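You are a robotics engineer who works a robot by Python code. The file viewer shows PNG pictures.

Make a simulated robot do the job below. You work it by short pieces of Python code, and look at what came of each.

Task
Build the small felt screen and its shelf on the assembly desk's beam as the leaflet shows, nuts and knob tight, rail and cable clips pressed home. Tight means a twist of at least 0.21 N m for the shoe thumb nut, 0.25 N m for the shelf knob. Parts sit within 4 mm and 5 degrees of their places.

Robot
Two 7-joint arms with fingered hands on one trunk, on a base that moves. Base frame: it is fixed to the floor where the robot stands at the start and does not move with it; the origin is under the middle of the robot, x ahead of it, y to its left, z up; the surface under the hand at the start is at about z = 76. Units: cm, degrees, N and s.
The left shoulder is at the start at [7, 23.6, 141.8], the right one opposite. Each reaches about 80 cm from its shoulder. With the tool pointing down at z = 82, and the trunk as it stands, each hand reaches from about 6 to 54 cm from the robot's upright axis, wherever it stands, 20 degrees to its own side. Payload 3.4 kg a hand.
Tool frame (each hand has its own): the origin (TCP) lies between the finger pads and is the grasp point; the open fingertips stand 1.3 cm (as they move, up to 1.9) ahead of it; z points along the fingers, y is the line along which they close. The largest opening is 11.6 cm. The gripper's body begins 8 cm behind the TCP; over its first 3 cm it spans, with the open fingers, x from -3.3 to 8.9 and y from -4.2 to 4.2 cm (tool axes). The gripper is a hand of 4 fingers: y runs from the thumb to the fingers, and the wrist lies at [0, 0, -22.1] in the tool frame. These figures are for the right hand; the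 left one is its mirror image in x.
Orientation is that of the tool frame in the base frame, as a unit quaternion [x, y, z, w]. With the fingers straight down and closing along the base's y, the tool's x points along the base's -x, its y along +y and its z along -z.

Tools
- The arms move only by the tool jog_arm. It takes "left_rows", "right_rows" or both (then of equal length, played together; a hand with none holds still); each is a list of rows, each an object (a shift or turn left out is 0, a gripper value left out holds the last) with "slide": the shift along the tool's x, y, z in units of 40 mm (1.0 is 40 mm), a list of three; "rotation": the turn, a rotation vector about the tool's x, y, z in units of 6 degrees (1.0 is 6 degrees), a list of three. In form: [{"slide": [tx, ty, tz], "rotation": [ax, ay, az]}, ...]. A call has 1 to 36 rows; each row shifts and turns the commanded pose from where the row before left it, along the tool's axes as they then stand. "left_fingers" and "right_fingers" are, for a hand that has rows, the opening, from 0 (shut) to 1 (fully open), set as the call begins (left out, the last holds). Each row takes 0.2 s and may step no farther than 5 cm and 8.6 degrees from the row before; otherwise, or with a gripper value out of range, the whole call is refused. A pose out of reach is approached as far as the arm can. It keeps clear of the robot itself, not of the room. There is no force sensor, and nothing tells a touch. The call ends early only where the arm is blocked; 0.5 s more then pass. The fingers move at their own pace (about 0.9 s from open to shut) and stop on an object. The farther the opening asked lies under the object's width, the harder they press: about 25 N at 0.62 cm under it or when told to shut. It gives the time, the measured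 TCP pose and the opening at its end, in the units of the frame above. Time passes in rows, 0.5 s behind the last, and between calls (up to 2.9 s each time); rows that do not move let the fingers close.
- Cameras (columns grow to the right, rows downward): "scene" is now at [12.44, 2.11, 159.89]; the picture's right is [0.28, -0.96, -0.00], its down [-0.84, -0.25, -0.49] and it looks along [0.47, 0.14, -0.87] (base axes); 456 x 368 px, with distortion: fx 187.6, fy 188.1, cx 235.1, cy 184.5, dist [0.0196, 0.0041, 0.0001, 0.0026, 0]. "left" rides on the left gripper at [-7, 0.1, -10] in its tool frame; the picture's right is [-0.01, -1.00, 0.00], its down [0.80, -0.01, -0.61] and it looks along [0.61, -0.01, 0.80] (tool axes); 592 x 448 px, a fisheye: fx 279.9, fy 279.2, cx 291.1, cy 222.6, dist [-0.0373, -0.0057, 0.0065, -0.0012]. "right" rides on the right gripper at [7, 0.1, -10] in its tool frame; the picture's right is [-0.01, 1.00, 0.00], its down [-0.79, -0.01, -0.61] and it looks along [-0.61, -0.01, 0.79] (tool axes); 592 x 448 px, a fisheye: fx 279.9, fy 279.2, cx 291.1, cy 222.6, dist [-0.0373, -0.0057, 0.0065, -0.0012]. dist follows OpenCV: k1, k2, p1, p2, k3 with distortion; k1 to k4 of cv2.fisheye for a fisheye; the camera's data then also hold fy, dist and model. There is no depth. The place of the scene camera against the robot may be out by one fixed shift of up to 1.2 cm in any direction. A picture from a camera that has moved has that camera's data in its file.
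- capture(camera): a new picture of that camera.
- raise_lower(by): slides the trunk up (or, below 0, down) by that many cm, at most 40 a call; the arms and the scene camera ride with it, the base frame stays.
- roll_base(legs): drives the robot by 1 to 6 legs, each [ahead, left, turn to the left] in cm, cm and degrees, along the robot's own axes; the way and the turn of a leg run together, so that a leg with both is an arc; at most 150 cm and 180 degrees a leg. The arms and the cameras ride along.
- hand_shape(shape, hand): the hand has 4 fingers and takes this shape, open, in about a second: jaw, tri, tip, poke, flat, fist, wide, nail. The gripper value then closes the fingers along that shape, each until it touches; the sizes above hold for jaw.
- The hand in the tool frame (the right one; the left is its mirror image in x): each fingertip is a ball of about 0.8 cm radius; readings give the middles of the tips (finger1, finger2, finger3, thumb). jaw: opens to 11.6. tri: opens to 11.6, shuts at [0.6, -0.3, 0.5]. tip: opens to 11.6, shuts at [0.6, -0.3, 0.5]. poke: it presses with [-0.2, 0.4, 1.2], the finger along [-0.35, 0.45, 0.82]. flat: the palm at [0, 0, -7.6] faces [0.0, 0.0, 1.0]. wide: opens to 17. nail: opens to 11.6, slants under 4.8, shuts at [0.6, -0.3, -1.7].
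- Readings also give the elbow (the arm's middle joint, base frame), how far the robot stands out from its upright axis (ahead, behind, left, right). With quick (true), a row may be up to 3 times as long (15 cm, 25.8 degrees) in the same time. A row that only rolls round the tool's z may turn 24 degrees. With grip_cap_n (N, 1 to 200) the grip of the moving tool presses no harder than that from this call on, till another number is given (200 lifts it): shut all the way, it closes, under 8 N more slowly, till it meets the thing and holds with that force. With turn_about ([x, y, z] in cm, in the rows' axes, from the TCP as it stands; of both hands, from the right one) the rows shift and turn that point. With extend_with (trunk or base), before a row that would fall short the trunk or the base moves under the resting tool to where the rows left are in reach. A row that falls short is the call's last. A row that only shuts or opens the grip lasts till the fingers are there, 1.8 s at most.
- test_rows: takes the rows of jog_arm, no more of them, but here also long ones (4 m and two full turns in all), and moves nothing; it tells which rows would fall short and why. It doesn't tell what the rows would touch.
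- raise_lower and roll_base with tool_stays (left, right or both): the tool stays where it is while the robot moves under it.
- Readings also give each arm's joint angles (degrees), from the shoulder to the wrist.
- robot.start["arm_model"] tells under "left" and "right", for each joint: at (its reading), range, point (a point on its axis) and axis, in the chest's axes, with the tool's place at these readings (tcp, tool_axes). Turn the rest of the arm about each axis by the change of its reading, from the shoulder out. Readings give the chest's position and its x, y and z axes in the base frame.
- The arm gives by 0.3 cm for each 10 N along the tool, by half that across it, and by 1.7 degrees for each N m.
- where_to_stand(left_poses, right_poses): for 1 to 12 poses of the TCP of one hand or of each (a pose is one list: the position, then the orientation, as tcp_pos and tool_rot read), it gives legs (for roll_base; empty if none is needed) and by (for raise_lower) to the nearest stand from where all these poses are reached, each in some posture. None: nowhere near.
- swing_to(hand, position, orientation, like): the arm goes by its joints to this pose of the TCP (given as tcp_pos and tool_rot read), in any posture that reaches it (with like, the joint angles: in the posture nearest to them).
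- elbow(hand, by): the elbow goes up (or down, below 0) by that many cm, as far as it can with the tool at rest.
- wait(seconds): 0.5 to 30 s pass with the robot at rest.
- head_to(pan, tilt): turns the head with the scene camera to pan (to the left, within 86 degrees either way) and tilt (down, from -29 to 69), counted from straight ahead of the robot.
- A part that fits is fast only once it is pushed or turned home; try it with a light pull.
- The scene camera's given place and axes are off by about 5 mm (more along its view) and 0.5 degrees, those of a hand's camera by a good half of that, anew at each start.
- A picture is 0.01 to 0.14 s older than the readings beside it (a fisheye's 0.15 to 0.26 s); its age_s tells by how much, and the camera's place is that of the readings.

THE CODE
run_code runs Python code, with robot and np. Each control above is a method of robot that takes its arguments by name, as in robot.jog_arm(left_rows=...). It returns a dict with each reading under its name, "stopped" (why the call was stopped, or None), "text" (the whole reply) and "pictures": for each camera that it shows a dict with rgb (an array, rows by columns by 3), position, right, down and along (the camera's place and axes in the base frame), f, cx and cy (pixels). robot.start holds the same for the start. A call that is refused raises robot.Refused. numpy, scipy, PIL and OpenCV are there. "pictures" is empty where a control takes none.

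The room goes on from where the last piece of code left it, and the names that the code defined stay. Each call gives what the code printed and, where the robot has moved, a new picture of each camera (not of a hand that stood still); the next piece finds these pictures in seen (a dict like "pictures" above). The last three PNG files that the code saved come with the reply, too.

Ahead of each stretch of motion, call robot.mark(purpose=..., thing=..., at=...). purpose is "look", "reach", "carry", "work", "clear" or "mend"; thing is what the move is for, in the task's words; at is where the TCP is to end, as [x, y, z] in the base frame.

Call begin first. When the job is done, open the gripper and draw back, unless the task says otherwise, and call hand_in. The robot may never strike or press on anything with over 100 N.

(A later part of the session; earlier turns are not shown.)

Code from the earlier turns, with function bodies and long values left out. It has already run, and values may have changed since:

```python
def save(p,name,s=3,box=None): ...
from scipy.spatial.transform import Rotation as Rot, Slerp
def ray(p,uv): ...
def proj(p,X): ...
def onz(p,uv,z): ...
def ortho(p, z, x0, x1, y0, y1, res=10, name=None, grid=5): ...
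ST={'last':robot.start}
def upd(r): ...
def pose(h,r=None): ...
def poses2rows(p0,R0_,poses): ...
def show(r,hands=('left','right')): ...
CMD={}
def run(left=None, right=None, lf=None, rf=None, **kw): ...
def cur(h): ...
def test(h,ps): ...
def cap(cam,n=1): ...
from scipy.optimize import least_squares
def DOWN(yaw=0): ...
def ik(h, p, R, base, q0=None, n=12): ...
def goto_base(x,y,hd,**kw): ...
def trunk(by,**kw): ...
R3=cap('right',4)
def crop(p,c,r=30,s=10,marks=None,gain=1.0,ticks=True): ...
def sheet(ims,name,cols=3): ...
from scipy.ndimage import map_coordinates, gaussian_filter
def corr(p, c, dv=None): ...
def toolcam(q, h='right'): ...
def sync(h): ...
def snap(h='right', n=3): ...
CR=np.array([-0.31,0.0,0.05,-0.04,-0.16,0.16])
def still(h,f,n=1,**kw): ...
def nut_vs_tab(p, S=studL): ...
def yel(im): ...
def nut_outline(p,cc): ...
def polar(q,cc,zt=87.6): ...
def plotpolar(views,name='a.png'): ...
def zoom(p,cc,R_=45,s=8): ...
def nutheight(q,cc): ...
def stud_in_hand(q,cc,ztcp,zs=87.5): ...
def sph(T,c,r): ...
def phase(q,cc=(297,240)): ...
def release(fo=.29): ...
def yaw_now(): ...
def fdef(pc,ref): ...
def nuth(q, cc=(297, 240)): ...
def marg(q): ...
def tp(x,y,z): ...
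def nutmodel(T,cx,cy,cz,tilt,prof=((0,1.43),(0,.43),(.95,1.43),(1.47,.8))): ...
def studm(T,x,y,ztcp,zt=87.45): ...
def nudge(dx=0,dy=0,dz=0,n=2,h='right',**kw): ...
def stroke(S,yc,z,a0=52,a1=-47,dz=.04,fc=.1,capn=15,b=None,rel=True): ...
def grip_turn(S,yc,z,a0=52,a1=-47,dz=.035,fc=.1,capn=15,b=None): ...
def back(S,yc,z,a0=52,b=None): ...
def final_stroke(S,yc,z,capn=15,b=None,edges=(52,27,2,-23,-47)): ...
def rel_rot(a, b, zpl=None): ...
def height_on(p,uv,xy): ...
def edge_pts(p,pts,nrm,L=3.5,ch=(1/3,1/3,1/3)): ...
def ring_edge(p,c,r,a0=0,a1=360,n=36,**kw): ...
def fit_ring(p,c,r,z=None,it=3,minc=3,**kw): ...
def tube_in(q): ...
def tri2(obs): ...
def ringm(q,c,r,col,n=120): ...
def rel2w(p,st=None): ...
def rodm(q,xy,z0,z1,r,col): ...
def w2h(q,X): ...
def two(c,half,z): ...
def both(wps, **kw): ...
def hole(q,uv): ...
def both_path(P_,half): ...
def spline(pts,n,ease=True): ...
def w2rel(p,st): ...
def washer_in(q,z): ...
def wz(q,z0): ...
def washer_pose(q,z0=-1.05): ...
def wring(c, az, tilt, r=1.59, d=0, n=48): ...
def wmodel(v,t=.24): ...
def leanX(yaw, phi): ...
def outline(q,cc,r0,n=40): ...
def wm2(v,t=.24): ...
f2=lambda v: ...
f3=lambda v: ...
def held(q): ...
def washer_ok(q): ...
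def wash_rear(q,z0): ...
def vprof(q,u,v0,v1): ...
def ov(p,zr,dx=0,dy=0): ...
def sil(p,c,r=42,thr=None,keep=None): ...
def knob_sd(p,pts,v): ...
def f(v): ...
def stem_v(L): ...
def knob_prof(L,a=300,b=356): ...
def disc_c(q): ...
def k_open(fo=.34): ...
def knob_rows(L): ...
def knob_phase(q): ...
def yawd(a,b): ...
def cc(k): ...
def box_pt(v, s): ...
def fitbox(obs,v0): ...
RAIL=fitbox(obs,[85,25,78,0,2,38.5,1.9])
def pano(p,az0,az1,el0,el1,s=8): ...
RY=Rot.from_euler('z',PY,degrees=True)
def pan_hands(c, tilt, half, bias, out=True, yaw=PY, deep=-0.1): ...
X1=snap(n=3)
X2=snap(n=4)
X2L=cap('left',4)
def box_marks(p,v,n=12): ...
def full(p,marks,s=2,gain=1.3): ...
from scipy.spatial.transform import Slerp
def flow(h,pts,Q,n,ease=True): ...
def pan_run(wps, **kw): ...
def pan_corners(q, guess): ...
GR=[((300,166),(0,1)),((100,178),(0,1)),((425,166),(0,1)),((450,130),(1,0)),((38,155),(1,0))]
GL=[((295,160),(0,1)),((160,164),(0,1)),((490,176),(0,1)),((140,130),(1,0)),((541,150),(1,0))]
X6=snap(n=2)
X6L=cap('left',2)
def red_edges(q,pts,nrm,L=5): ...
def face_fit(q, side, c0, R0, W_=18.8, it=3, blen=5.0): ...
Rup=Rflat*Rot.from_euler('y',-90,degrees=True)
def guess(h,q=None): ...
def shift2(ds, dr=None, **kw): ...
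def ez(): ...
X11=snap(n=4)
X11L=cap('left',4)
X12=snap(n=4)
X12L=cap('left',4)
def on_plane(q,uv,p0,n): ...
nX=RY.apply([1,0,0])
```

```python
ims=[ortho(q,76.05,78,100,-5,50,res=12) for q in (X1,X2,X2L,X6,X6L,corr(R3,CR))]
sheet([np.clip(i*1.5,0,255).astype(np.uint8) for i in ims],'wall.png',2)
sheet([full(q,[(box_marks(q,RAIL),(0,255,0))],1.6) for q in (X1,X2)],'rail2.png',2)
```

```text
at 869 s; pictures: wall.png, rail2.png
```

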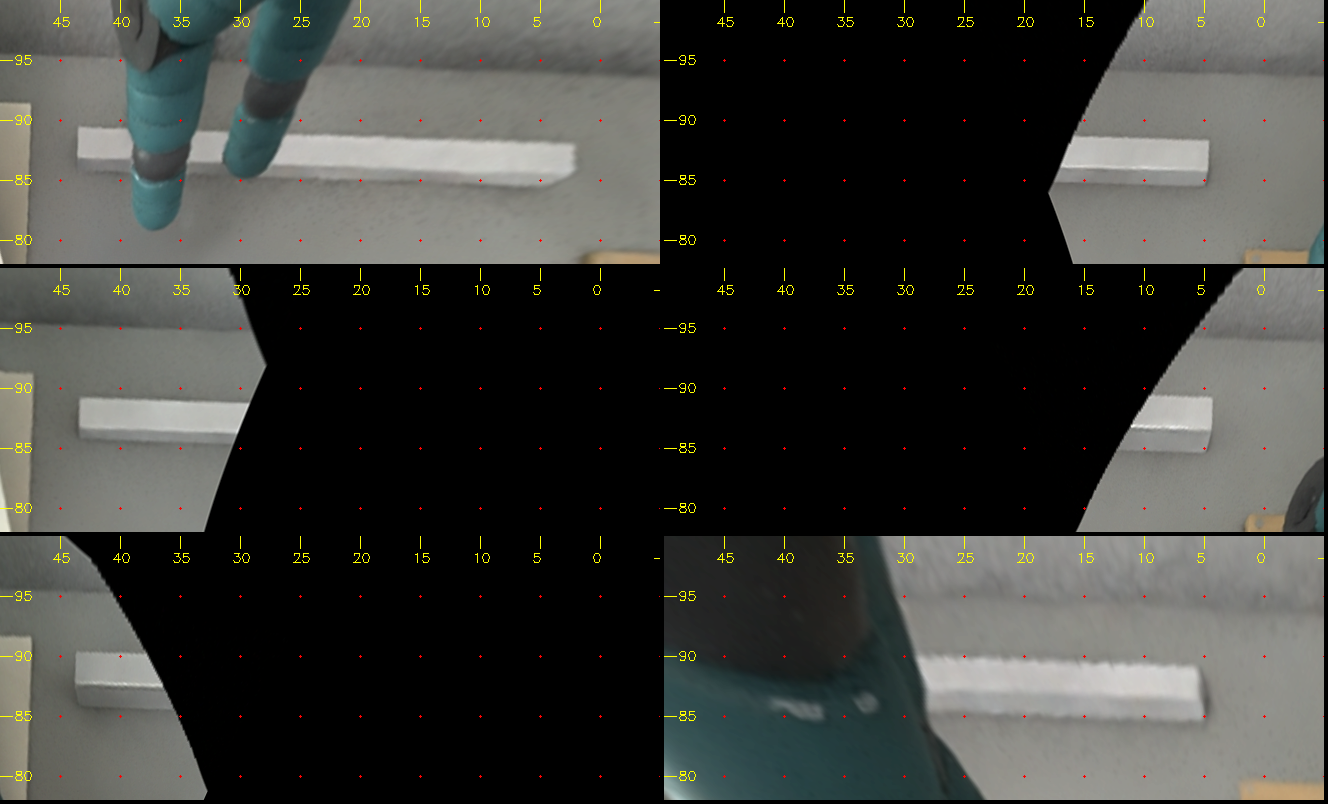

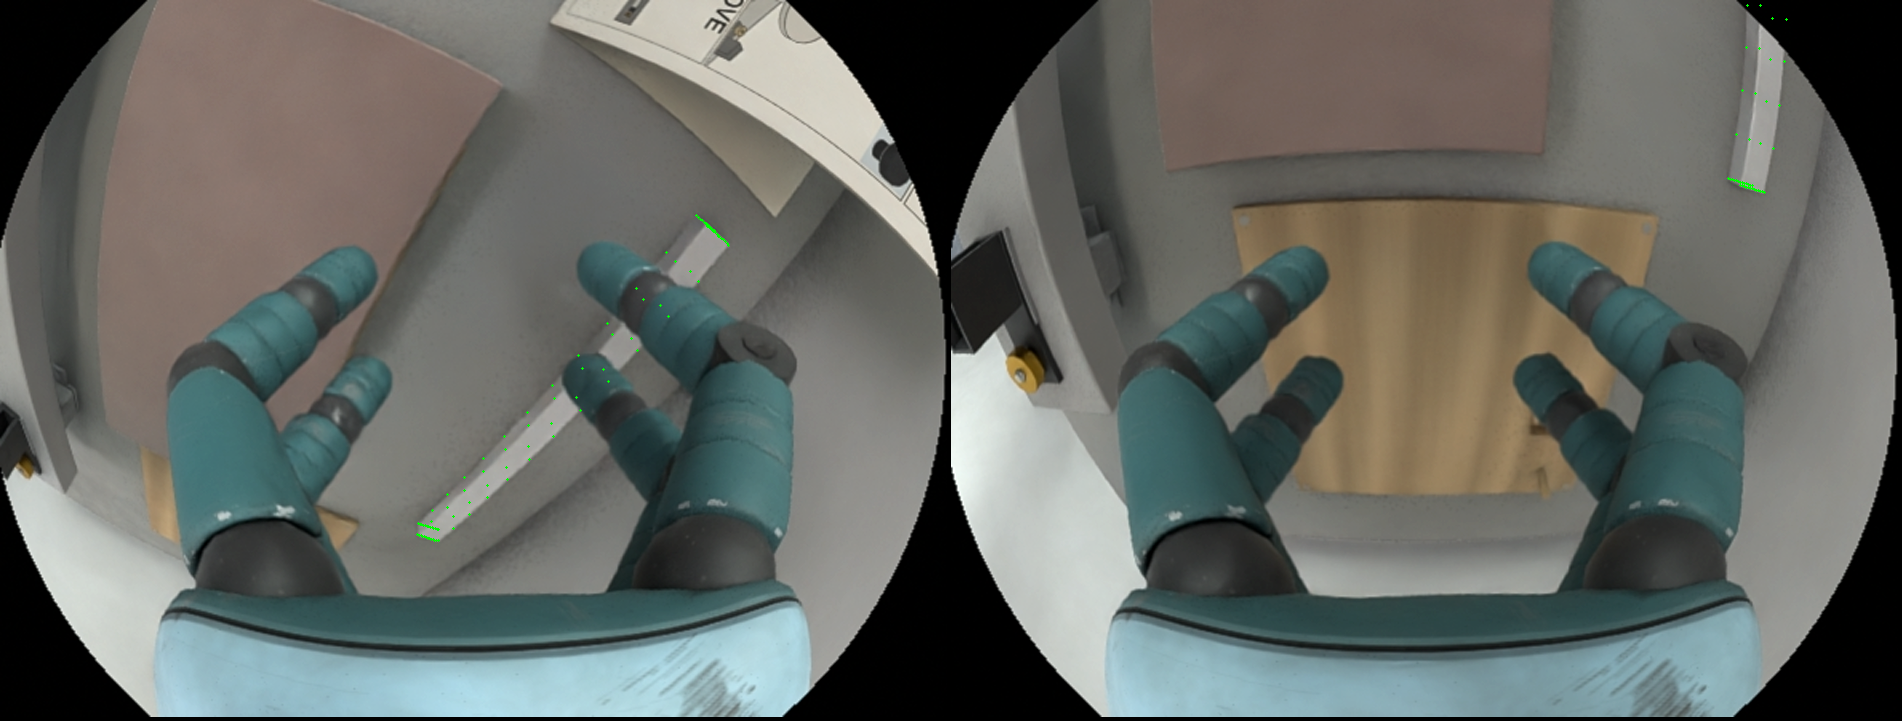

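```python
stK=(19.5,36,28); stN=ST['last']['robot x, y, heading']; RG=np.array([86.22,24.3,77.45])
for cz in (123,125,127):
    for lean in (0,3):
        Q=RY*Rot.from_euler('y',-lean,degrees=True)*DOWN(-90)
        e,q,el=ik('right',RG,Q,(*stK,cz),q0=np.array([61,27,-79,40,69,-74,32.]),n=1); print(cz,lean,round(e,2),q.round(0),el.round(0),Q.apply([0,0,1]).round(2))
for bx,cz in ((-4,140),(-6,138),(-6,143)):
    e,q,el=ik('right',[40.8,22.15,105.6],DOWN(-92),(bx,36,28,cz),q0=np.array([61,60,-79,100,69,-90,32.]),n=1); print('place',bx,cz,round(e,2),q.round(0),el.round(0))
pR=rel2w(w2rel([81,24.3,95],stK)); QR=DOWN(-92-28+stN[2]); pL=rel2w([38,40,102]); QL=DOWN(-90+stN[2]); print(pR,pL)
def flow2(h,pts,Q,n,t0=0.):
    p,R=cur(h); P_=spline([p]+list(pts),n); sl=Slerp([0,1],Rot.concatenate([R,Q])); u=np.clip((np.arange(1,n+1)/n-t0)/(1-t0),0,1)
    return [(P_[i],sl(u[i])) for i in range(n)]
(pl,Ql),(pr,Qr)=cur('left'),cur('right'); oy=RY.apply([0,1,0])
preL=[(pl+oy*d+[0,0,z],Ql) for d,z in ((.35,.25),(.9,.35),(1.7,.4))]; preR=[(pr-oy*d+[0,0,z],Qr) for d,z in ((.35,.25),(.9,.35),(1.7,.4))]
sv=dict(CMD); CMD['left']=preL[-1]; CMD['right']=preR[-1]
psL=preL+flow2('left',[[38,45.3,102],[32,48,105],[28,56,104],pL],QL,16,.15); psR=preR+flow2('right',[[39,-4,99],[39,-11,98.5],pR],QR,16,.15)
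CMD.update(sv)
t=robot.test_rows(left_rows=poses2rows(*cur('left'),psL),right_rows=poses2rows(*cur('right'),psR))['text']; print(t[:300])
for p_,Q in psR[2::3]: print('R',p_.round(1),'cam',(p_+Q.apply([8,0,-9])).round(1))
for p_,Q in psL[2::3]: print('L',p_.round(1),'cam',(p_+Q.apply([-8,0,-9])).round(1))
```

```text
123 0 0.0 [ 46.  39. -50.  47.  60. -75.  30.] [ 59.  13. 109.] [ 0.  0. -1.]
123 3 0.0 [ 44.  42. -50.  53.  58. -73.  34.] [ 59.  11. 109.] [ 0.05 -0.   -1.  ]
125 0 0.0 [ 52.  39. -65.  41.  71. -68.  30.] [ 60.  14. 112.] [ 0.  0. -1.]
125 3 0.0 [ 51.  42. -67.  48.  70. -65.  34.] [ 60.  12. 112.] [ 0.05 -0.   -1.  ]
127 0 0.0 [ 52.  34. -67.  32.  73. -65.  26.] [ 60.  16. 113.] [ 0.  0. -1.]
127 3 0.0 [ 51.  39. -69.  41.  72. -62.  32.] [ 60.  14. 113.] [ 0.05 -0.   -1.  ]
place -4 140 0.0 [ 26.  87. -50. 128.  72. -73.  73.] [ 29.  -4. 137.]
place -6 138 0.0 [ 27.  86. -46. 125.  76. -77.  70.] [ 27.  -4. 135.]
place -6 143 0.0 [ 33.  82. -60. 121.  70. -71.  70.] [ 28.  -3. 139.]
[ 36.42 -15.03  95.  ] [ 27.27  64.39 102.  ]
left hand would fall short: row 12 (row 12: joint 4 at its end (1 is at the shoulder); short by 2.5 cm and 7.0 degrees; another posture of the arm reaches the last pose; with extend_with the robot looks for a place from which the rows are in reach)
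left fingertips at the last pose, as now bent (base
R [39.6 -0.4 98.3] cam [30.9  7.9 98.3]
R [39.1 -2.6 98.9] cam [30.6  5.9 99.6]
R [39. -6. 99.] cam [ 32.1   2.9 103.2]
R [ 39.  -10.1  98.6] cam [ 34.8  -1.3 105.7]
R [ 38.3 -13.   97.5] cam [ 37.5  -4.7 106.2]
R [ 36.8 -14.7  95.5] cam [ 39.7  -7.4 104.7]
L [41.  44.6 98.5] cam [31.8 36.9 98.5]
L [ 38.5  45.2 101.6] cam [ 29.3  37.5 102.2]
L [ 33.3  47.1 104.7] cam [ 24.8  39.4 108.4]
L [ 29.2  52.3 104.6] cam [ 22.4  44.4 110.8]
L [ 27.6  58.6 103.5] cam [ 23.4  50.7 111.6]
L [ 27.3  63.3 102.3] cam [ 26.1  55.3 111.2]
at 869 s; pictures: scene
```

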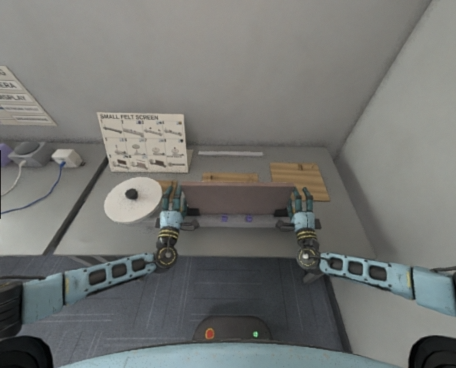

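```python
pL=rel2w([42,41,104])
CMD['left']=preL[-1]; CMD['right']=preR[-1]
psL=preL+flow2('left',[[40,45.5,103.5],[38.5,49,106.5],[35,57,106.3],pL],QL,16,.12); psR=preR+flow2('right',[[39.5,-4.5,99],[39.5,-11.5,98.5],pR],QR,16,.15)
CMD.update(sv)
t=robot.test_rows(left_rows=poses2rows(*cur('left'),psL),right_rows=poses2rows(*cur('right'),psR))['text']; print(t[:200])
for p_,Q in psL[2::2]: print('L',p_.round(1),'cam',(p_+Q.apply([-8,0,-9])).round(1),'knuckle',(p_+Q.apply([1.9,-5.6,-2.8])).round(1))
assert 'every row' in t
robot.mark(purpose='clear',thing='felt panel',at=[float(v) for v in pR])
r=run(left=psL,right=psR); show(r)
Y1=snap(n=4); Y1L=cap('left',4); S4=cap('scene',6); save(S4,'s4.png',5,(120,130,340,260))
```

```text
every row is in reach
left fingertips at the last pose, as now bent (base frame): [[35.0, 63.3, 103.6], [34.8, 67.2, 103.5], [28.0, 67.3, 103.5], [28.2, 63.5, 103.5]]
right fingertips at the last pose
L [41.  44.6 98.5] cam [31.8 36.9 98.5] knuckle [38.3 46.6 92.9]
L [ 40.7  44.8 100.9] cam [ 31.4  37.1 101. ] knuckle [37.9 46.8 95.4]
L [ 39.9  45.6 103.8] cam [ 30.9  37.9 105.9] knuckle [36.  47.6 99. ]
L [ 38.6  48.7 106.5] cam [ 30.3  40.9 110.4] knuckle [ 33.7  50.7 102.7]
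L [ 36.9  52.6 106.5] cam [ 29.7  44.8 112.1] knuckle [ 31.3  54.6 103.8]
L [ 35.1  56.8 106.3] cam [ 29.3  48.9 113.4] knuckle [ 29.   58.8 105. ]
L [ 33.5  60.4 105.7] cam [ 29.4  52.5 113.9] knuckle [ 27.3  62.4 105.9]
L [ 32.2  63.3 104.8] cam [ 30.   55.4 113.6] knuckle [ 26.2  65.3 106.3]
L [ 31.3  65.3 104. ] cam [ 31.1  57.3 113. ] knuckle [ 25.7  67.3 106.8]
left at [ 31.55  65.39 104.02] err [0.26 0.09 0.02] roterr [ 0.08  0.24 -0.26] w 5.22 q [45.0, 81.2, -56.5, 105.1, 81.0, -81.0, 22.6]
right at [ 36.49 -14.99  94.85] err [ 0.07  0.04 -0.15] roterr [ 0.4   0.22 -0.13] w 5.23 q [59.6, 61.1, -79.8, 80.6, 78.5, -71.3, 50.0]
t 873.2 stopped None
left [31.55, 65.39, 104.02] [0.716, 0.698, -0.001, -0.002] w 5.22 q [45.0, 81.2, -56.5, 105.1, 81.0, -81.0, 22.6] elbow [2.89, 74.89, 131.66]
right [36.49, -14.99, 94.85] [0.872, 0.49, 0.0, -0.004] w 5.23 q [59.6, 61.1, -79.8, 80.6, 78.5, -71.3, 50.0] elbow [8.26, -21.57, 127.73]
base [-11.56, 25.19, -1.2] chest [-11.01, 25.13, 135.01]
at 873 s; pictures: scene, right, left, s4.png
```

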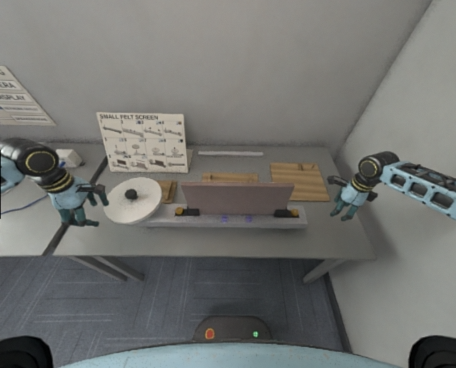

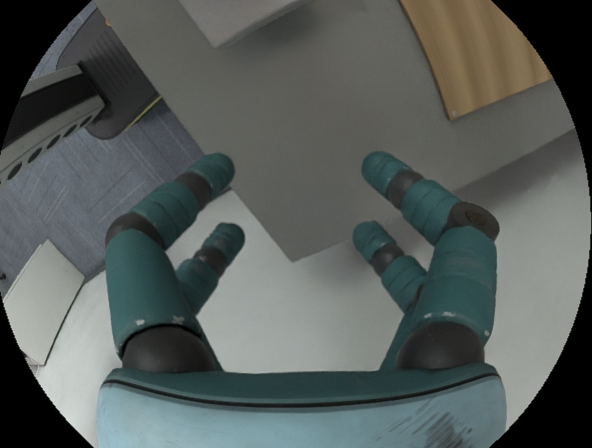

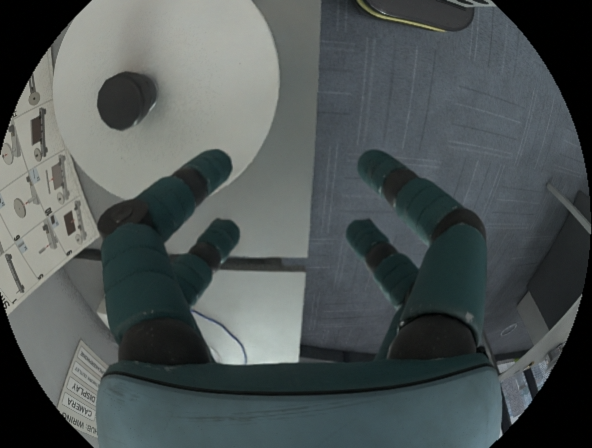

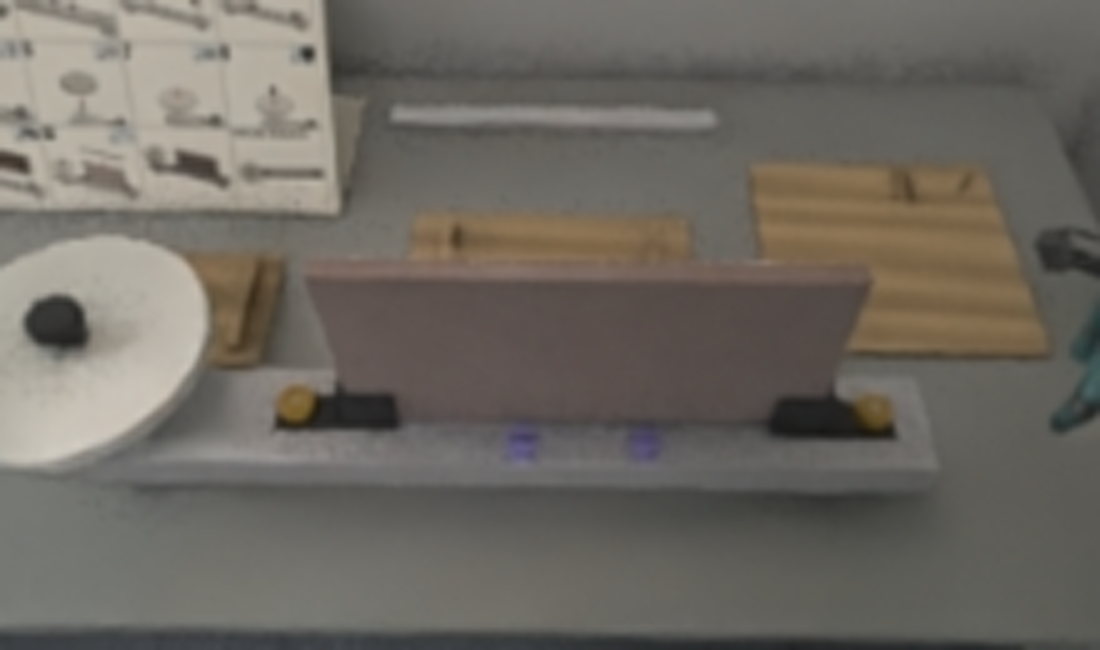

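```python
print(Y1['position'],Y1L['position'])
sheet([pano(Y1,130,180,-65,-10,s=14)],'col2.png',1)
print('desk edge',onz(Y1,[(160,96),(230,187),(292,262)],76.05).round(1),onz(Y1L,[(319,60),(309,230)],76.05).round(1))
```

```text
[ 39.92  -8.99 104.97] [ 31.27  58.56 114.1 ]
desk edge [[ 25.2  -4.9  76. ]
 [ 24.7 -19.   76. ]
 [ 24.3 -33.7  76. ]] [[27.6 61.  76. ]
 [28.6 89.5 76. ]]
at 873 s; pictures: col2.png
```

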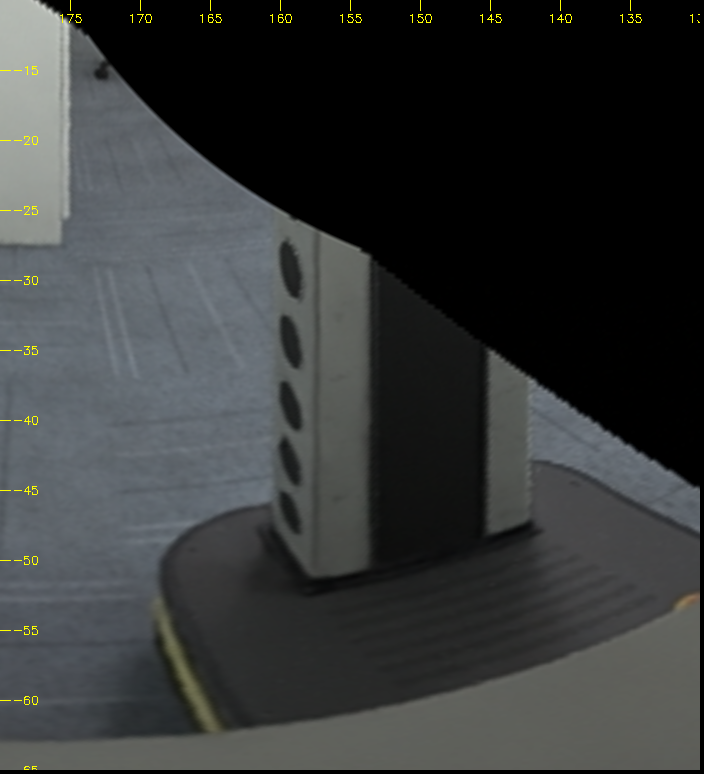

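```python
robot.mark(purpose='reach',thing='rail',at=[86.2,24.3,77.45])
r=goto_base(*stK)
Y2=snap(n=4)
if not r['stopped']:
    r=trunk(-9.5)
    r=upd(robot.head_to(pan=-32,tilt=50))
Y3=snap(n=6); S5=cap('scene',4)
sheet([full(q,[(box_marks(q,RAIL),(0,255,0))],1.6) for q in (Y2,Y3)],'y3.png',2)
```

```text
t 876.5 stopped None
left [37.26, 91.69, 104.07] [0.516, 0.857, 0.0, -0.002] w 5.22 q [45.0, 81.2, -56.5, 105.2, 80.8, -81.0, 22.8] elbow [7.77, 86.18, 131.49]
right [81.13, 24.27, 95.07] [0.72, 0.694, -0.001, -0.002] w 5.23 q [59.7, 61.0, -79.8, 80.6, 78.4, -71.4, 50.1] elbow [59.84, 4.79, 127.46]
base [19.98, 35.78, 27.8] chest [20.05, 35.95, 134.97]
t 878.2 stopped None
left [37.19, 91.71, 94.54] [0.517, 0.856, 0.0, -0.002] w 5.22 q [44.8, 81.2, -56.3, 105.4, 80.8, -81.0, 22.8] elbow [7.64, 86.12, 121.78]
right [81.12, 24.18, 85.57] [0.72, 0.694, -0.001, -0.002] w 5.23 q [60.0, 61.1, -80.3, 80.6, 78.6, -71.2, 50.1] elbow [59.87, 4.48, 118.45]
base [19.99, 35.78, 27.8] chest [19.88, 35.87, 125.69]
at 880 s; pictures: scene, right, left, y3.png
```

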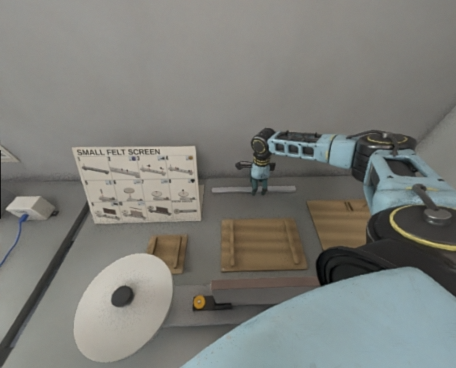

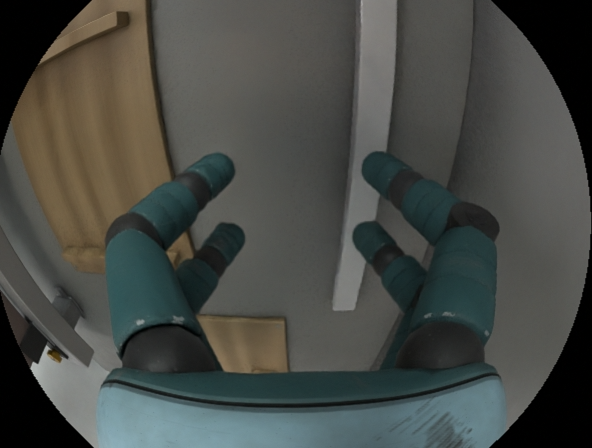

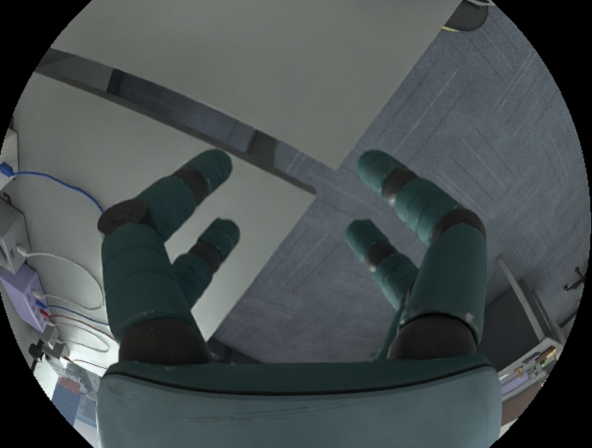

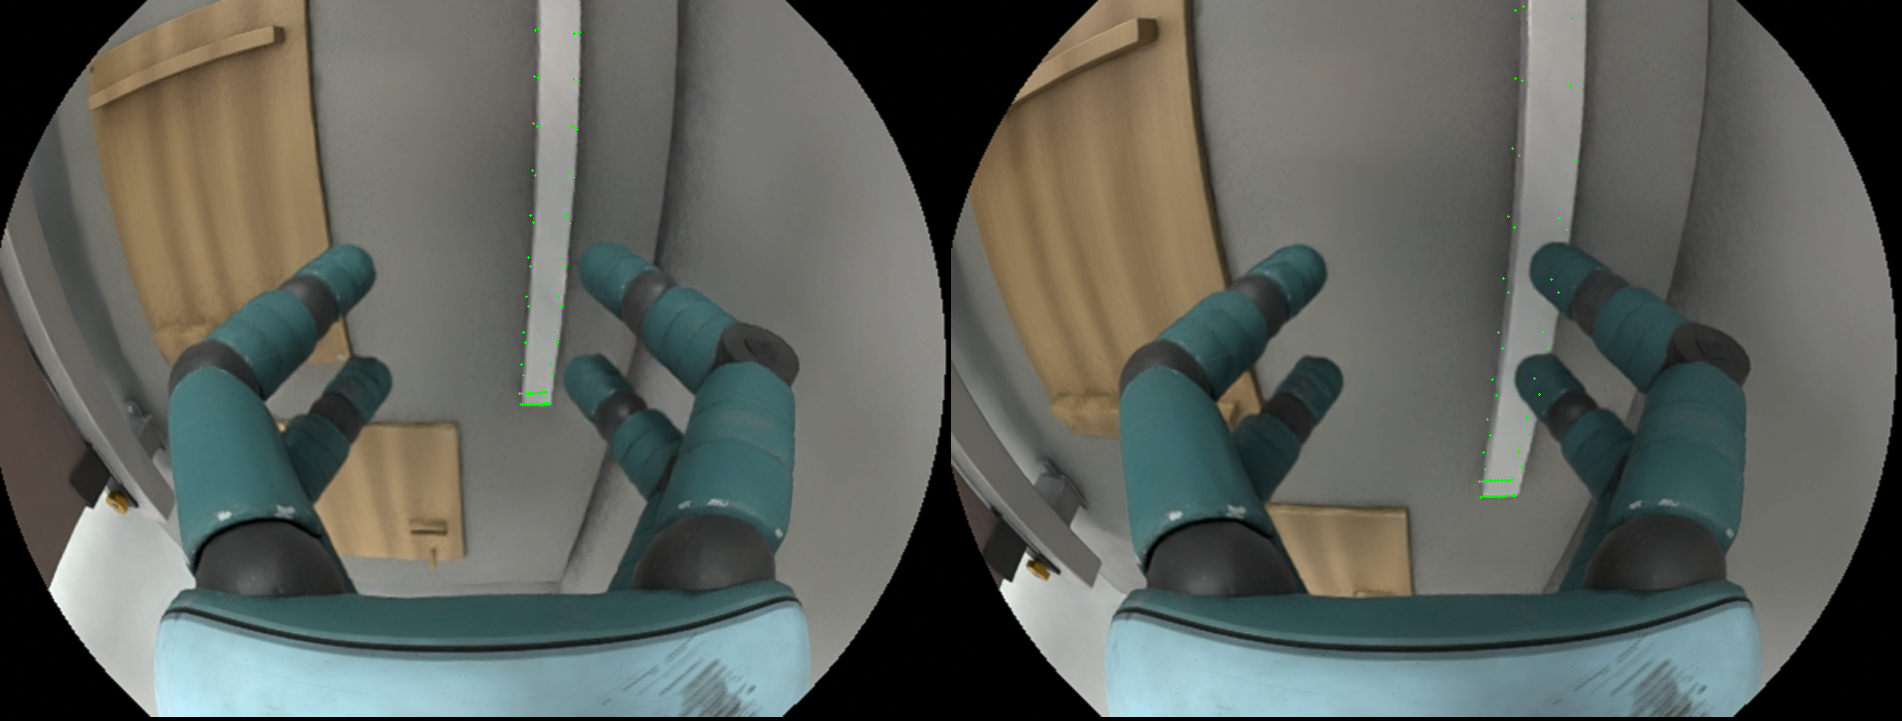

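```python
def rail_fit(q,c,yaw,z,w=2.43,ts=None,half=19.23,end=True,L0=7):
    # top face: centre x,y, yaw, width (height z fixed)
    v=np.array([c[0],c[1],yaw,w]); ts=np.linspace(-18,7,26) if ts is None else ts
    def pts(v):
        R=Rot.from_euler('z',v[2],degrees=True); o=np.array([v[0],v[1],z])
        X=[o+R.apply([s*v[3]/2,t,0]) for s in (-1,1) for t in ts]; N=[R.apply([s,0,0]) for s in (-1,1) for t in ts]
        if end: X+=[o+R.apply([t,-half,0]) for t in (-.7,-.35,0,.35,.7)]; N+=[R.apply([0,-1,0])]*5
        return np.array(X),np.array(N)
    g=gaussian_filter(q['rgb'].astype(float).mean(2),.6)
    for k in range(3):
        X,N=pts(v); u=proj(q,X); D=np.cross(N,[0,0,1]); tt=proj(q,X+.03*D)-u; tt/=np.linalg.norm(tt,axis=1)[:,None]; nn=np.c_[tt[:,1],-tt[:,0]]; nn*=np.sign((nn*(proj(q,X+.03*N)-u)).sum(1))[:,None]
        t=np.arange(-(L0,3,2)[k],(L0,3,2)[k]+.01,.1); E=[]
        for a,n in zip(u,nn):
            d=-np.gradient(map_coordinates(g,[a[1]+t*n[1],a[0]+t*n[0]],order=3)); i=np.argmax(d); pin=q['rgb'][int(np.clip(a[1]+(t[i]-3)*n[1],0,447)),int(np.clip(a[0]+(t[i]-3)*n[0],0,591))].astype(int); pout=q['rgb'][int(np.clip(a[1]+(t[i]+3)*n[1],0,447)),int(np.clip(a[0]+(t[i]+3)*n[0],0,591))].astype(int)
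            E.append([*(a+t[i]*n),d[i]*10*(pin[1]-pin[0]<10)*(pout[1]-pout[0]<10)*(3<a[1]<366)])
        E=np.array(E); ok=E[:,2]>4
        o=least_squares(lambda v:np.r_[((proj(q,pts(v)[0])-E[:,:2])*nn).sum(1)[ok],(v[1]-c[1])*.01],v,loss='cauchy',f_scale=.3); v=o.x
    return v.round(3),int(ok.sum()),np.median(np.abs(o.fun)).round(2)
for q in (Y2,Y3):
    for z in (77.5,77.7): print(z,rail_fit(q,[86.4,24.3],-2.1,z))
v=rail_fit(Y3,[86.4,24.3],-2.1,77.6)[0]
sync('right'); CMD['right']=(CMD['right'][0],pose('right')[1]); off=Y3['tcp']-CMD['right'][0]; print(off)
QRL=DOWN(-90+v[2]); ps=flow('right',[[85.3,v[1],82],[v[0],v[1],79.6]],QRL,6)
assert 'every row' in test('right',ps+[(np.array([v[0],v[1],77.4]),QRL)])
r=run(right=ps,rf=.33); print(r['right_fingertips'],r['chest position'],r['right_elbow'])
Y4=snap(n=6); print(Y4['tcp'],rail_fit(Y4,v[:2],v[2],77.6))
```

```text
77.5 (array([86.32, 23.96, -1.96,  2.48]), 57, np.float64(0.2))
77.7 (array([86.29, 24.16, -1.96,  2.46]), 57, np.float64(0.2))
77.5 (array([86.45, 23.87, -1.95,  2.4 ]), 49, np.float64(0.16))
77.7 (array([86.39, 24.17, -1.94,  2.37]), 48, np.float64(0.18))
[ 0.16 -0.04  0.01]
7 every row is in reach
right at [86.51 24.01 79.81] err [ 0.09 -0.01  0.21] roterr [ 0.16 -0.   -0.32] w 3.69 q [57.9, 44.6, -78.9, 48.8, 80.5, -66.1, 33.9]
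[[1.86, 2.74, 0.48], [-1.95, 2.7, 0.57], [-1.87, -2.7, 0.52], [1.82, -2.65, 0.52]] [19.91, 35.9, 125.69] [61.34, 11.57, 114.43]
[86.46 23.99 79.7 ] (array([86.25, 24.02, -2.02,  2.37]), 57, np.float64(0.11))
at 881 s; pictures: scene, right
```

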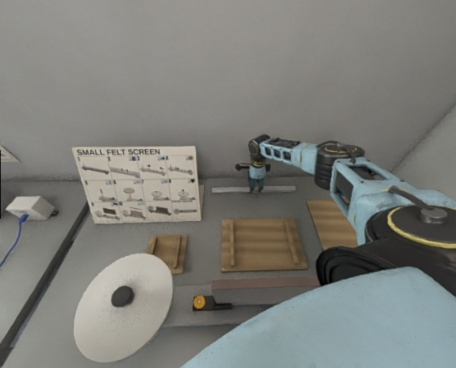

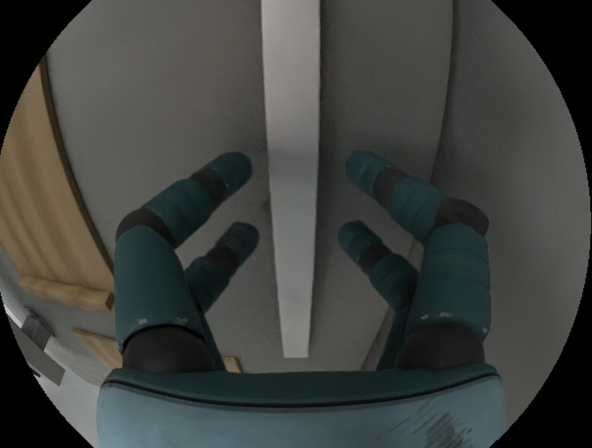

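```python
def rail_in_hand(q,zt,yc=0.,end=True):
    # tool-down frame: X=-x_tool, Y=y_tool; the rail runs along X
    T=toolcam(q['raw']); Rq=Rot.from_euler('z',-90,degrees=True); o=dict(T)
    for k in ('position','right','down','along'): o[k]=Rq.apply(T[k])
    return rail_fit(o,[0,yc],0,zt,w=2.38,end=end),o
(vh,n_,m_),o=rail_in_hand(Y4,77.6-Y4['tcp'][2]); print(vh,n_,m_,o['position'])
P0,R0=cur('right'); R1=Rot.from_euler('z',vh[2],degrees=True)*R0
Pt=P0+RY.apply([vh[0],0,0]); Pt[2]=77.55-(Y4['tcp'][2]+Y4['raw']['tcp'][2])/2+P0[2]-.03
r=run(right=[(np.r_[Pt[:2],z],R1) for z in (78.7,77.9,Pt[2])]); Y5=snap(n=3); print(Y5['tcp'],rail_in_hand(Y5,77.6-Y5['tcp'][2],end=False)[0])
r=still('right',.1,grip_cap_n=25); print(r['right_fingertips'],r['right_width'],r['right_tcp_pos'])
Y6=snap(n=5); print(rail_in_hand(Y6,77.6-Y5['tcp'][2],end=False)[0])
```

```text
[-0.22 -0.06  0.23  2.37] 57 0.11 [-0.21  6.97  9.96]
right at [86.25 24.06 77.48] err [0.05 0.03 0.06] roterr [ 0.08 -0.08 -0.06] w 3.7 q [56.0, 41.0, -78.4, 43.1, 80.6, -63.8, 31.1]
[86.22 24.05 77.47] (array([-0.01,  1.78, -0.27,  2.39]), 48, np.float64(0.17))
[[1.9, 1.83, 0.41], [-1.9, 1.66, 0.45], [-1.9, -1.52, 0.34], [1.79, -1.59, 0.43]] 1.98 [86.26, 24.14, 77.45]
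(array([ 0.13,  4.29, -0.68,  2.42]), 44, np.float64(0.19))
at 884 s; pictures: scene, right
```

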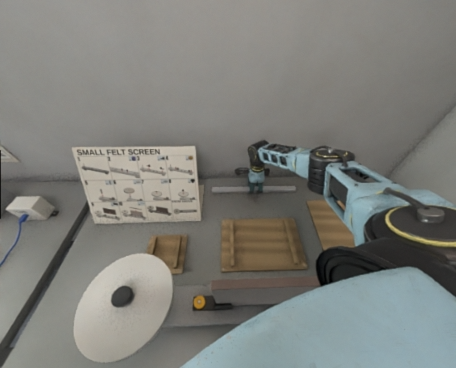

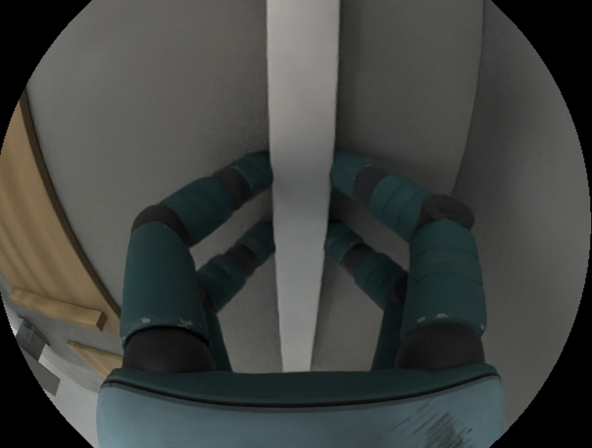

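```python
robot.mark(purpose='carry',thing='rail',at=[40.8,22.15,104.9])
P0,R0=cur('right')
r=run(right=[(P0+[dx,0,z],R0) for dx,z in ((0,.5),(0,1.4),(-.3,2.6),(-1,4))]); print(r['right_fingertips'])
Y7=snap(n=5); ZH=77.6-Y5['tcp'][2]; print(ZH,rail_in_hand(Y7,ZH,end=False)[0])
def rail_edges(q,rows=(10,60,120,200,290,350)):
    g=gaussian_filter(q['rgb'].astype(float).mean(2),.7); o=[]
    for v_ in rows:
        t=np.arange(255,350,.1); d=np.gradient(map_coordinates(g,[0*t+v_,t],order=3)); o.append((t[np.argmax(d*(t<300))].round(1),t[np.argmin(d*(t>300))].round(1)))
    return np.array(o).tolist()
print(rail_edges(Y6)); print(rail_edges(Y7))
```

```text
right at [85.26 24.11 81.49] err [0.06 0.08 0.07] roterr [-0.    0.    0.11] w 1.98 q [57.6, 49.8, -78.0, 59.2, 78.6, -68.1, 38.9]
[[1.9, 1.83, 0.41], [-1.9, 1.66, 0.45], [-1.9, -1.52, 0.34], [1.79, -1.59, 0.43]]
0.1295526721093836 (array([ 0.08,  0.34, -0.64,  2.42]), 40, np.float64(0.17))
[[266.4, 339.1], [266.9, 338.2], [268.8, 335.1], [272.3, 329.4], [276.9, 319.6], [280.5, 311.7]]
[[266.3, 339.0], [267.0, 338.2], [268.7, 335.1], [272.4, 329.3], [276.6, 319.5], [280.5, 311.7]]
at 885 s; pictures: scene, right
```

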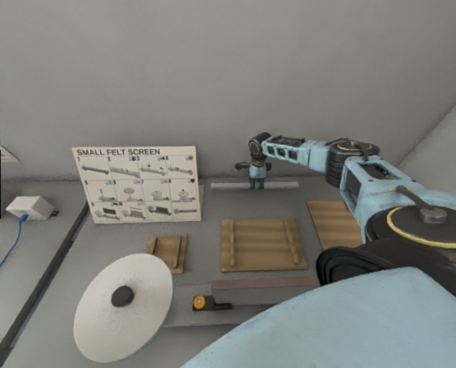

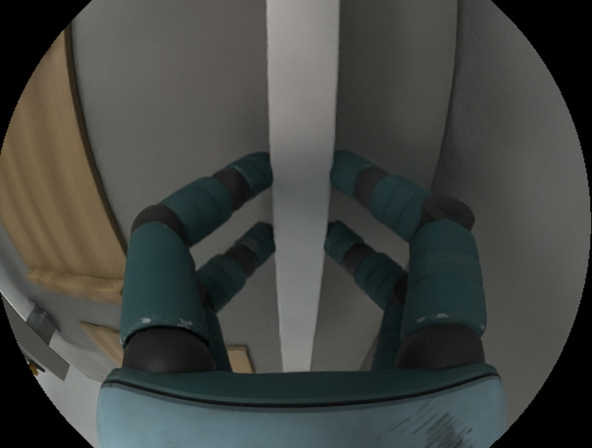

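```python
Qh=Rot.from_euler('z',.55,degrees=True)*cur('right')[1]
ps=flow('right',[[80,23.4,87],[71.3,22.2,92.2]],Qh,7)
assert 'every row' in test('right',ps)
r=run(right=ps)
Cp=CMD['right']; r=trunk(16); b0_=np.array(r['robot x, y, heading'])
assert not r['stopped']
d=Rot.from_euler('z',-b0_[2],degrees=True).apply([-25,0,0])
r=upd(robot.roll_base(legs=[[float(d[0]),float(d[1]),0]])); show(r); b1_=np.array(r['robot x, y, heading'])
r=upd(robot.head_to(pan=-42,tilt=50))
CMD['right']=(pose('right')[0],Rot.from_euler('z',b1_[2]-b0_[2],degrees=True)*Cp[1]); sync('right'); print(CMD['right'][0],np.degrees((pose('right')[1]*CMD['right'][1].inv()).as_rotvec()).round(2))
Y8=snap(n=6); S6=cap('scene',10); print(rail_edges(Y8)); save(Y8,'y8.png',2); save(S6,'s6.png',5,(130,110,350,260))
```

```text
7 every row is in reach
right at [71.17 22.23 92.18] err [-0.13  0.03 -0.02] roterr [-0.16 -0.16  0.04] w 1.98 q [59.0, 81.3, -77.4, 114.7, 77.8, -75.5, 63.4]
t 889.3 stopped None
left [37.44, 91.75, 110.46] [0.517, 0.856, 0.0, -0.002] w 5.22 q [44.9, 81.0, -56.2, 105.2, 80.8, -81.3, 22.8] elbow [7.67, 86.35, 137.8]
right [71.37, 22.35, 108.12] [0.714, 0.7, -0.001, 0.0] w 1.99 q [61.4, 81.4, -79.6, 114.8, 78.3, -75.5, 63.5] elbow [55.15, -2.54, 138.67]
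base [19.99, 35.78, 27.8] chest [20.06, 35.92, 141.33]
t 892.0 stopped None
left [12.11, 91.8, 110.55] [0.516, 0.857, 0.0, -0.002] w 5.22 q [44.9, 81.1, -56.2, 105.1, 80.8, -81.3, 22.7] elbow [-17.62, 85.81, 138.34]
right [46.25, 22.16, 108.2] [0.713, 0.701, -0.001, 0.0] w 1.98 q [61.4, 81.5, -79.5, 114.8, 78.4, -75.6, 63.4] elbow [29.81, -2.7, 138.71]
base [-5.42, 35.26, 28.0] chest [-5.06, 35.74, 141.43]
[ 46.03  22.1  108.28] [-0.08  0.08  0.  ]
[[265.0, 338.4], [265.7, 337.3], [267.6, 334.3], [271.4, 329.0], [276.3, 319.8], [280.6, 311.5]]
at 893 s; pictures: scene, right, left, y8.png, s6.png
```

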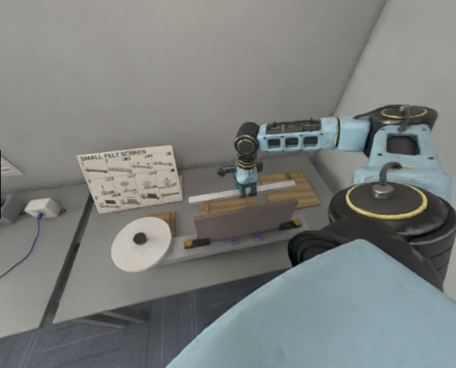

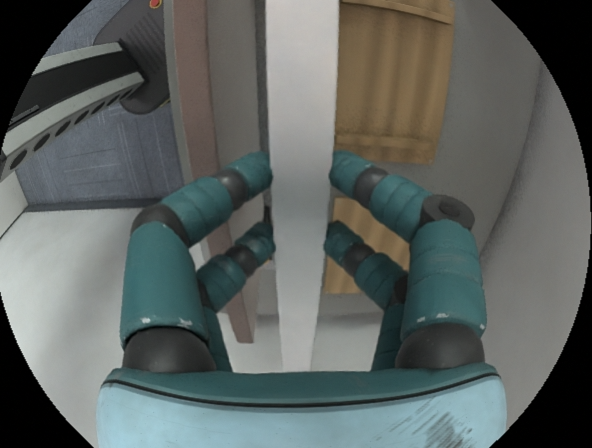

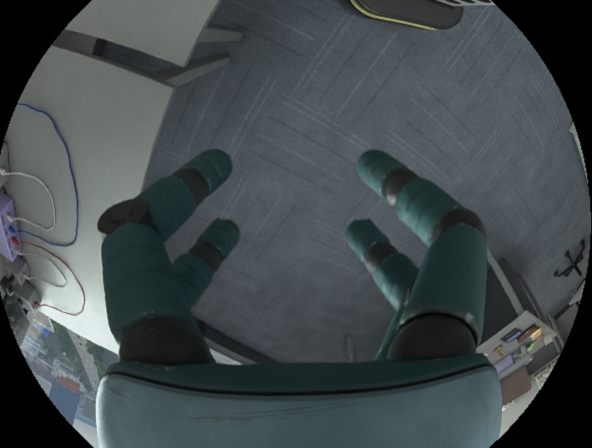

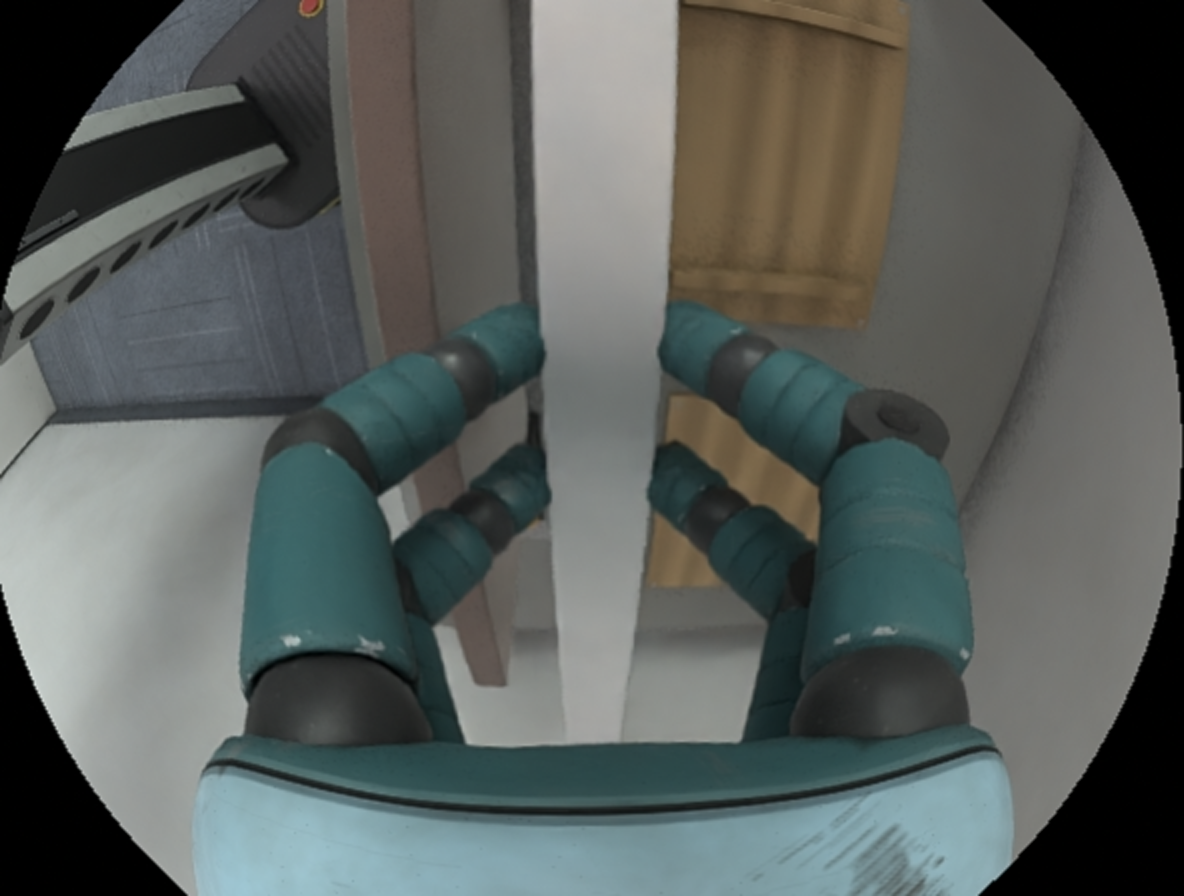

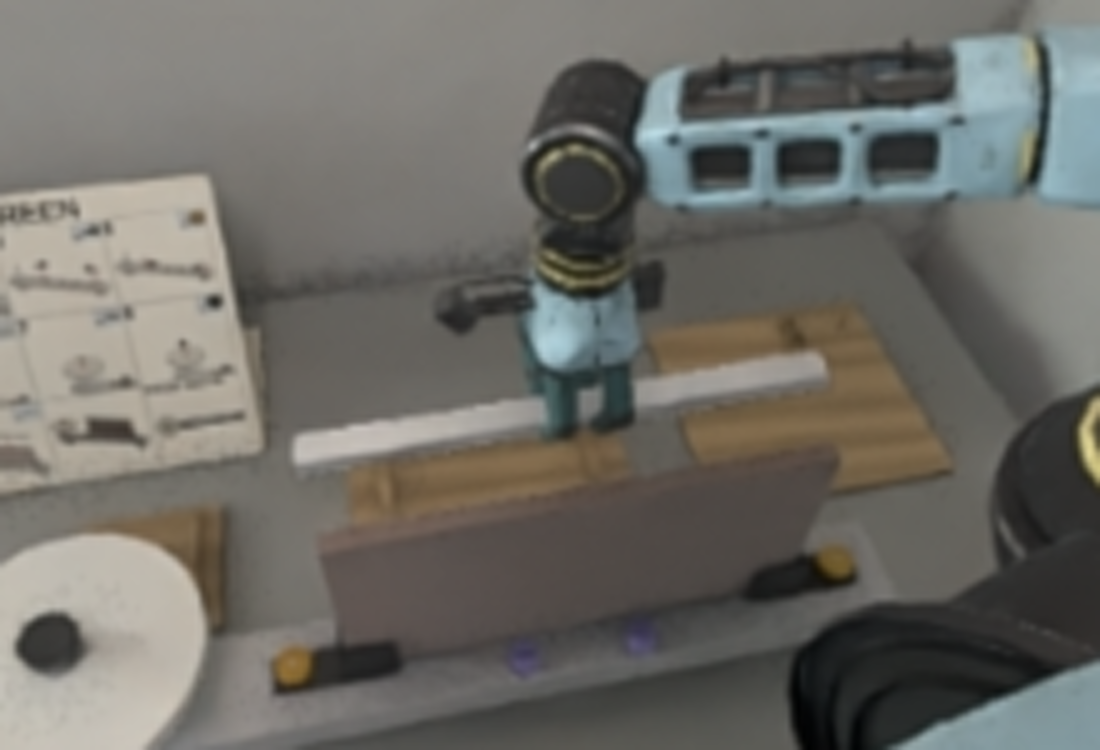

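```python
print(Y8['tcp'])
(vr,n_,m_),o=rail_in_hand(Y8,ZH,end=False); print('rail in hand',vr,n_,m_)
def line_pts(q,rows,u0,u1,sign,ch):
    g=gaussian_filter(q['rgb'].astype(float)@np.array(ch),.7); o=[]
    for v_,a in zip(rows,u0):
        t=np.arange(a-u1,a+u1,.1); d=sign*np.gradient(map_coordinates(g,[0*t+v_,t],order=3)); o.append((t[np.argmax(d)],v_))
    return np.array(o)
ZP=104.4; zt=ZP-Y8['tcp'][2]
rows=np.r_[np.arange(8,170,12),np.arange(312,340,6)]
un=np.interp(rows,[0,90,180,310,342],[174,179,193,227,237]); uf=np.interp(rows,[0,90,170,310,342],[206,210,219,243,253])
En=line_pts(Y8,rows,un,4,-1,(0,1,0)); Ef=np.r_[line_pts(Y8,rows[:-5],uf[:-5],4,-1,(1,-1,0)),line_pts(Y8,rows[-5:],uf[-5:],3,1,(0,1,0))]
for E in (En,Ef):
    X=onz(o,E,zt); k=np.polyfit(X[:,1],X[:,0],1); print('panel edge x at TCP',k[1].round(2),'yaw',-np.degrees(k[0]).round(2),(X[:,0]-np.polyval(k,X[:,1])).round(2))
print('end',onz(o,[(238.5,342.7),(253,342.7)],zt).round(2))
sheet([crop(Y8,(245,330),25,12,[(En,(255,0,0)),(Ef,(0,255,0))],gain=1.4),crop(Y8,(200,60),50,6,[(En,(255,0,0)),(Ef,(0,255,0))],gain=1.4),crop(S6,(194,210),18,16,gain=1.4),crop(S6,(292,193),18,16,gain=1.4)],'y8b.png',2)
```

```text
[ 46.03  22.1  108.32]
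rail in hand [ 0.05 -0.91 -0.52  2.42] 40 0.21
panel edge x at TCP -6.08 yaw -0.74 [-0.05 -0.02  0.   -0.01  0.01  0.03  0.02 -0.01  0.03  0.    0.01  0.01  0.01 -0.01  0.02 -0.02 -0.02 -0.03  0.02]
panel edge x at TCP -4.36 yaw -0.37 [ 0.04  0.05  0.02 -0.01  0.05  0.03 -0.02  0.01 -0.03 -0.02 -0.02  0.   -0.11 -0.04  0.01 -0.02 -0.01 -0.07  0.13]
end [[ -6.17 -19.72  -3.92]
 [ -4.58 -19.55  -3.92]]
at 893 s; pictures: y8b.png
```

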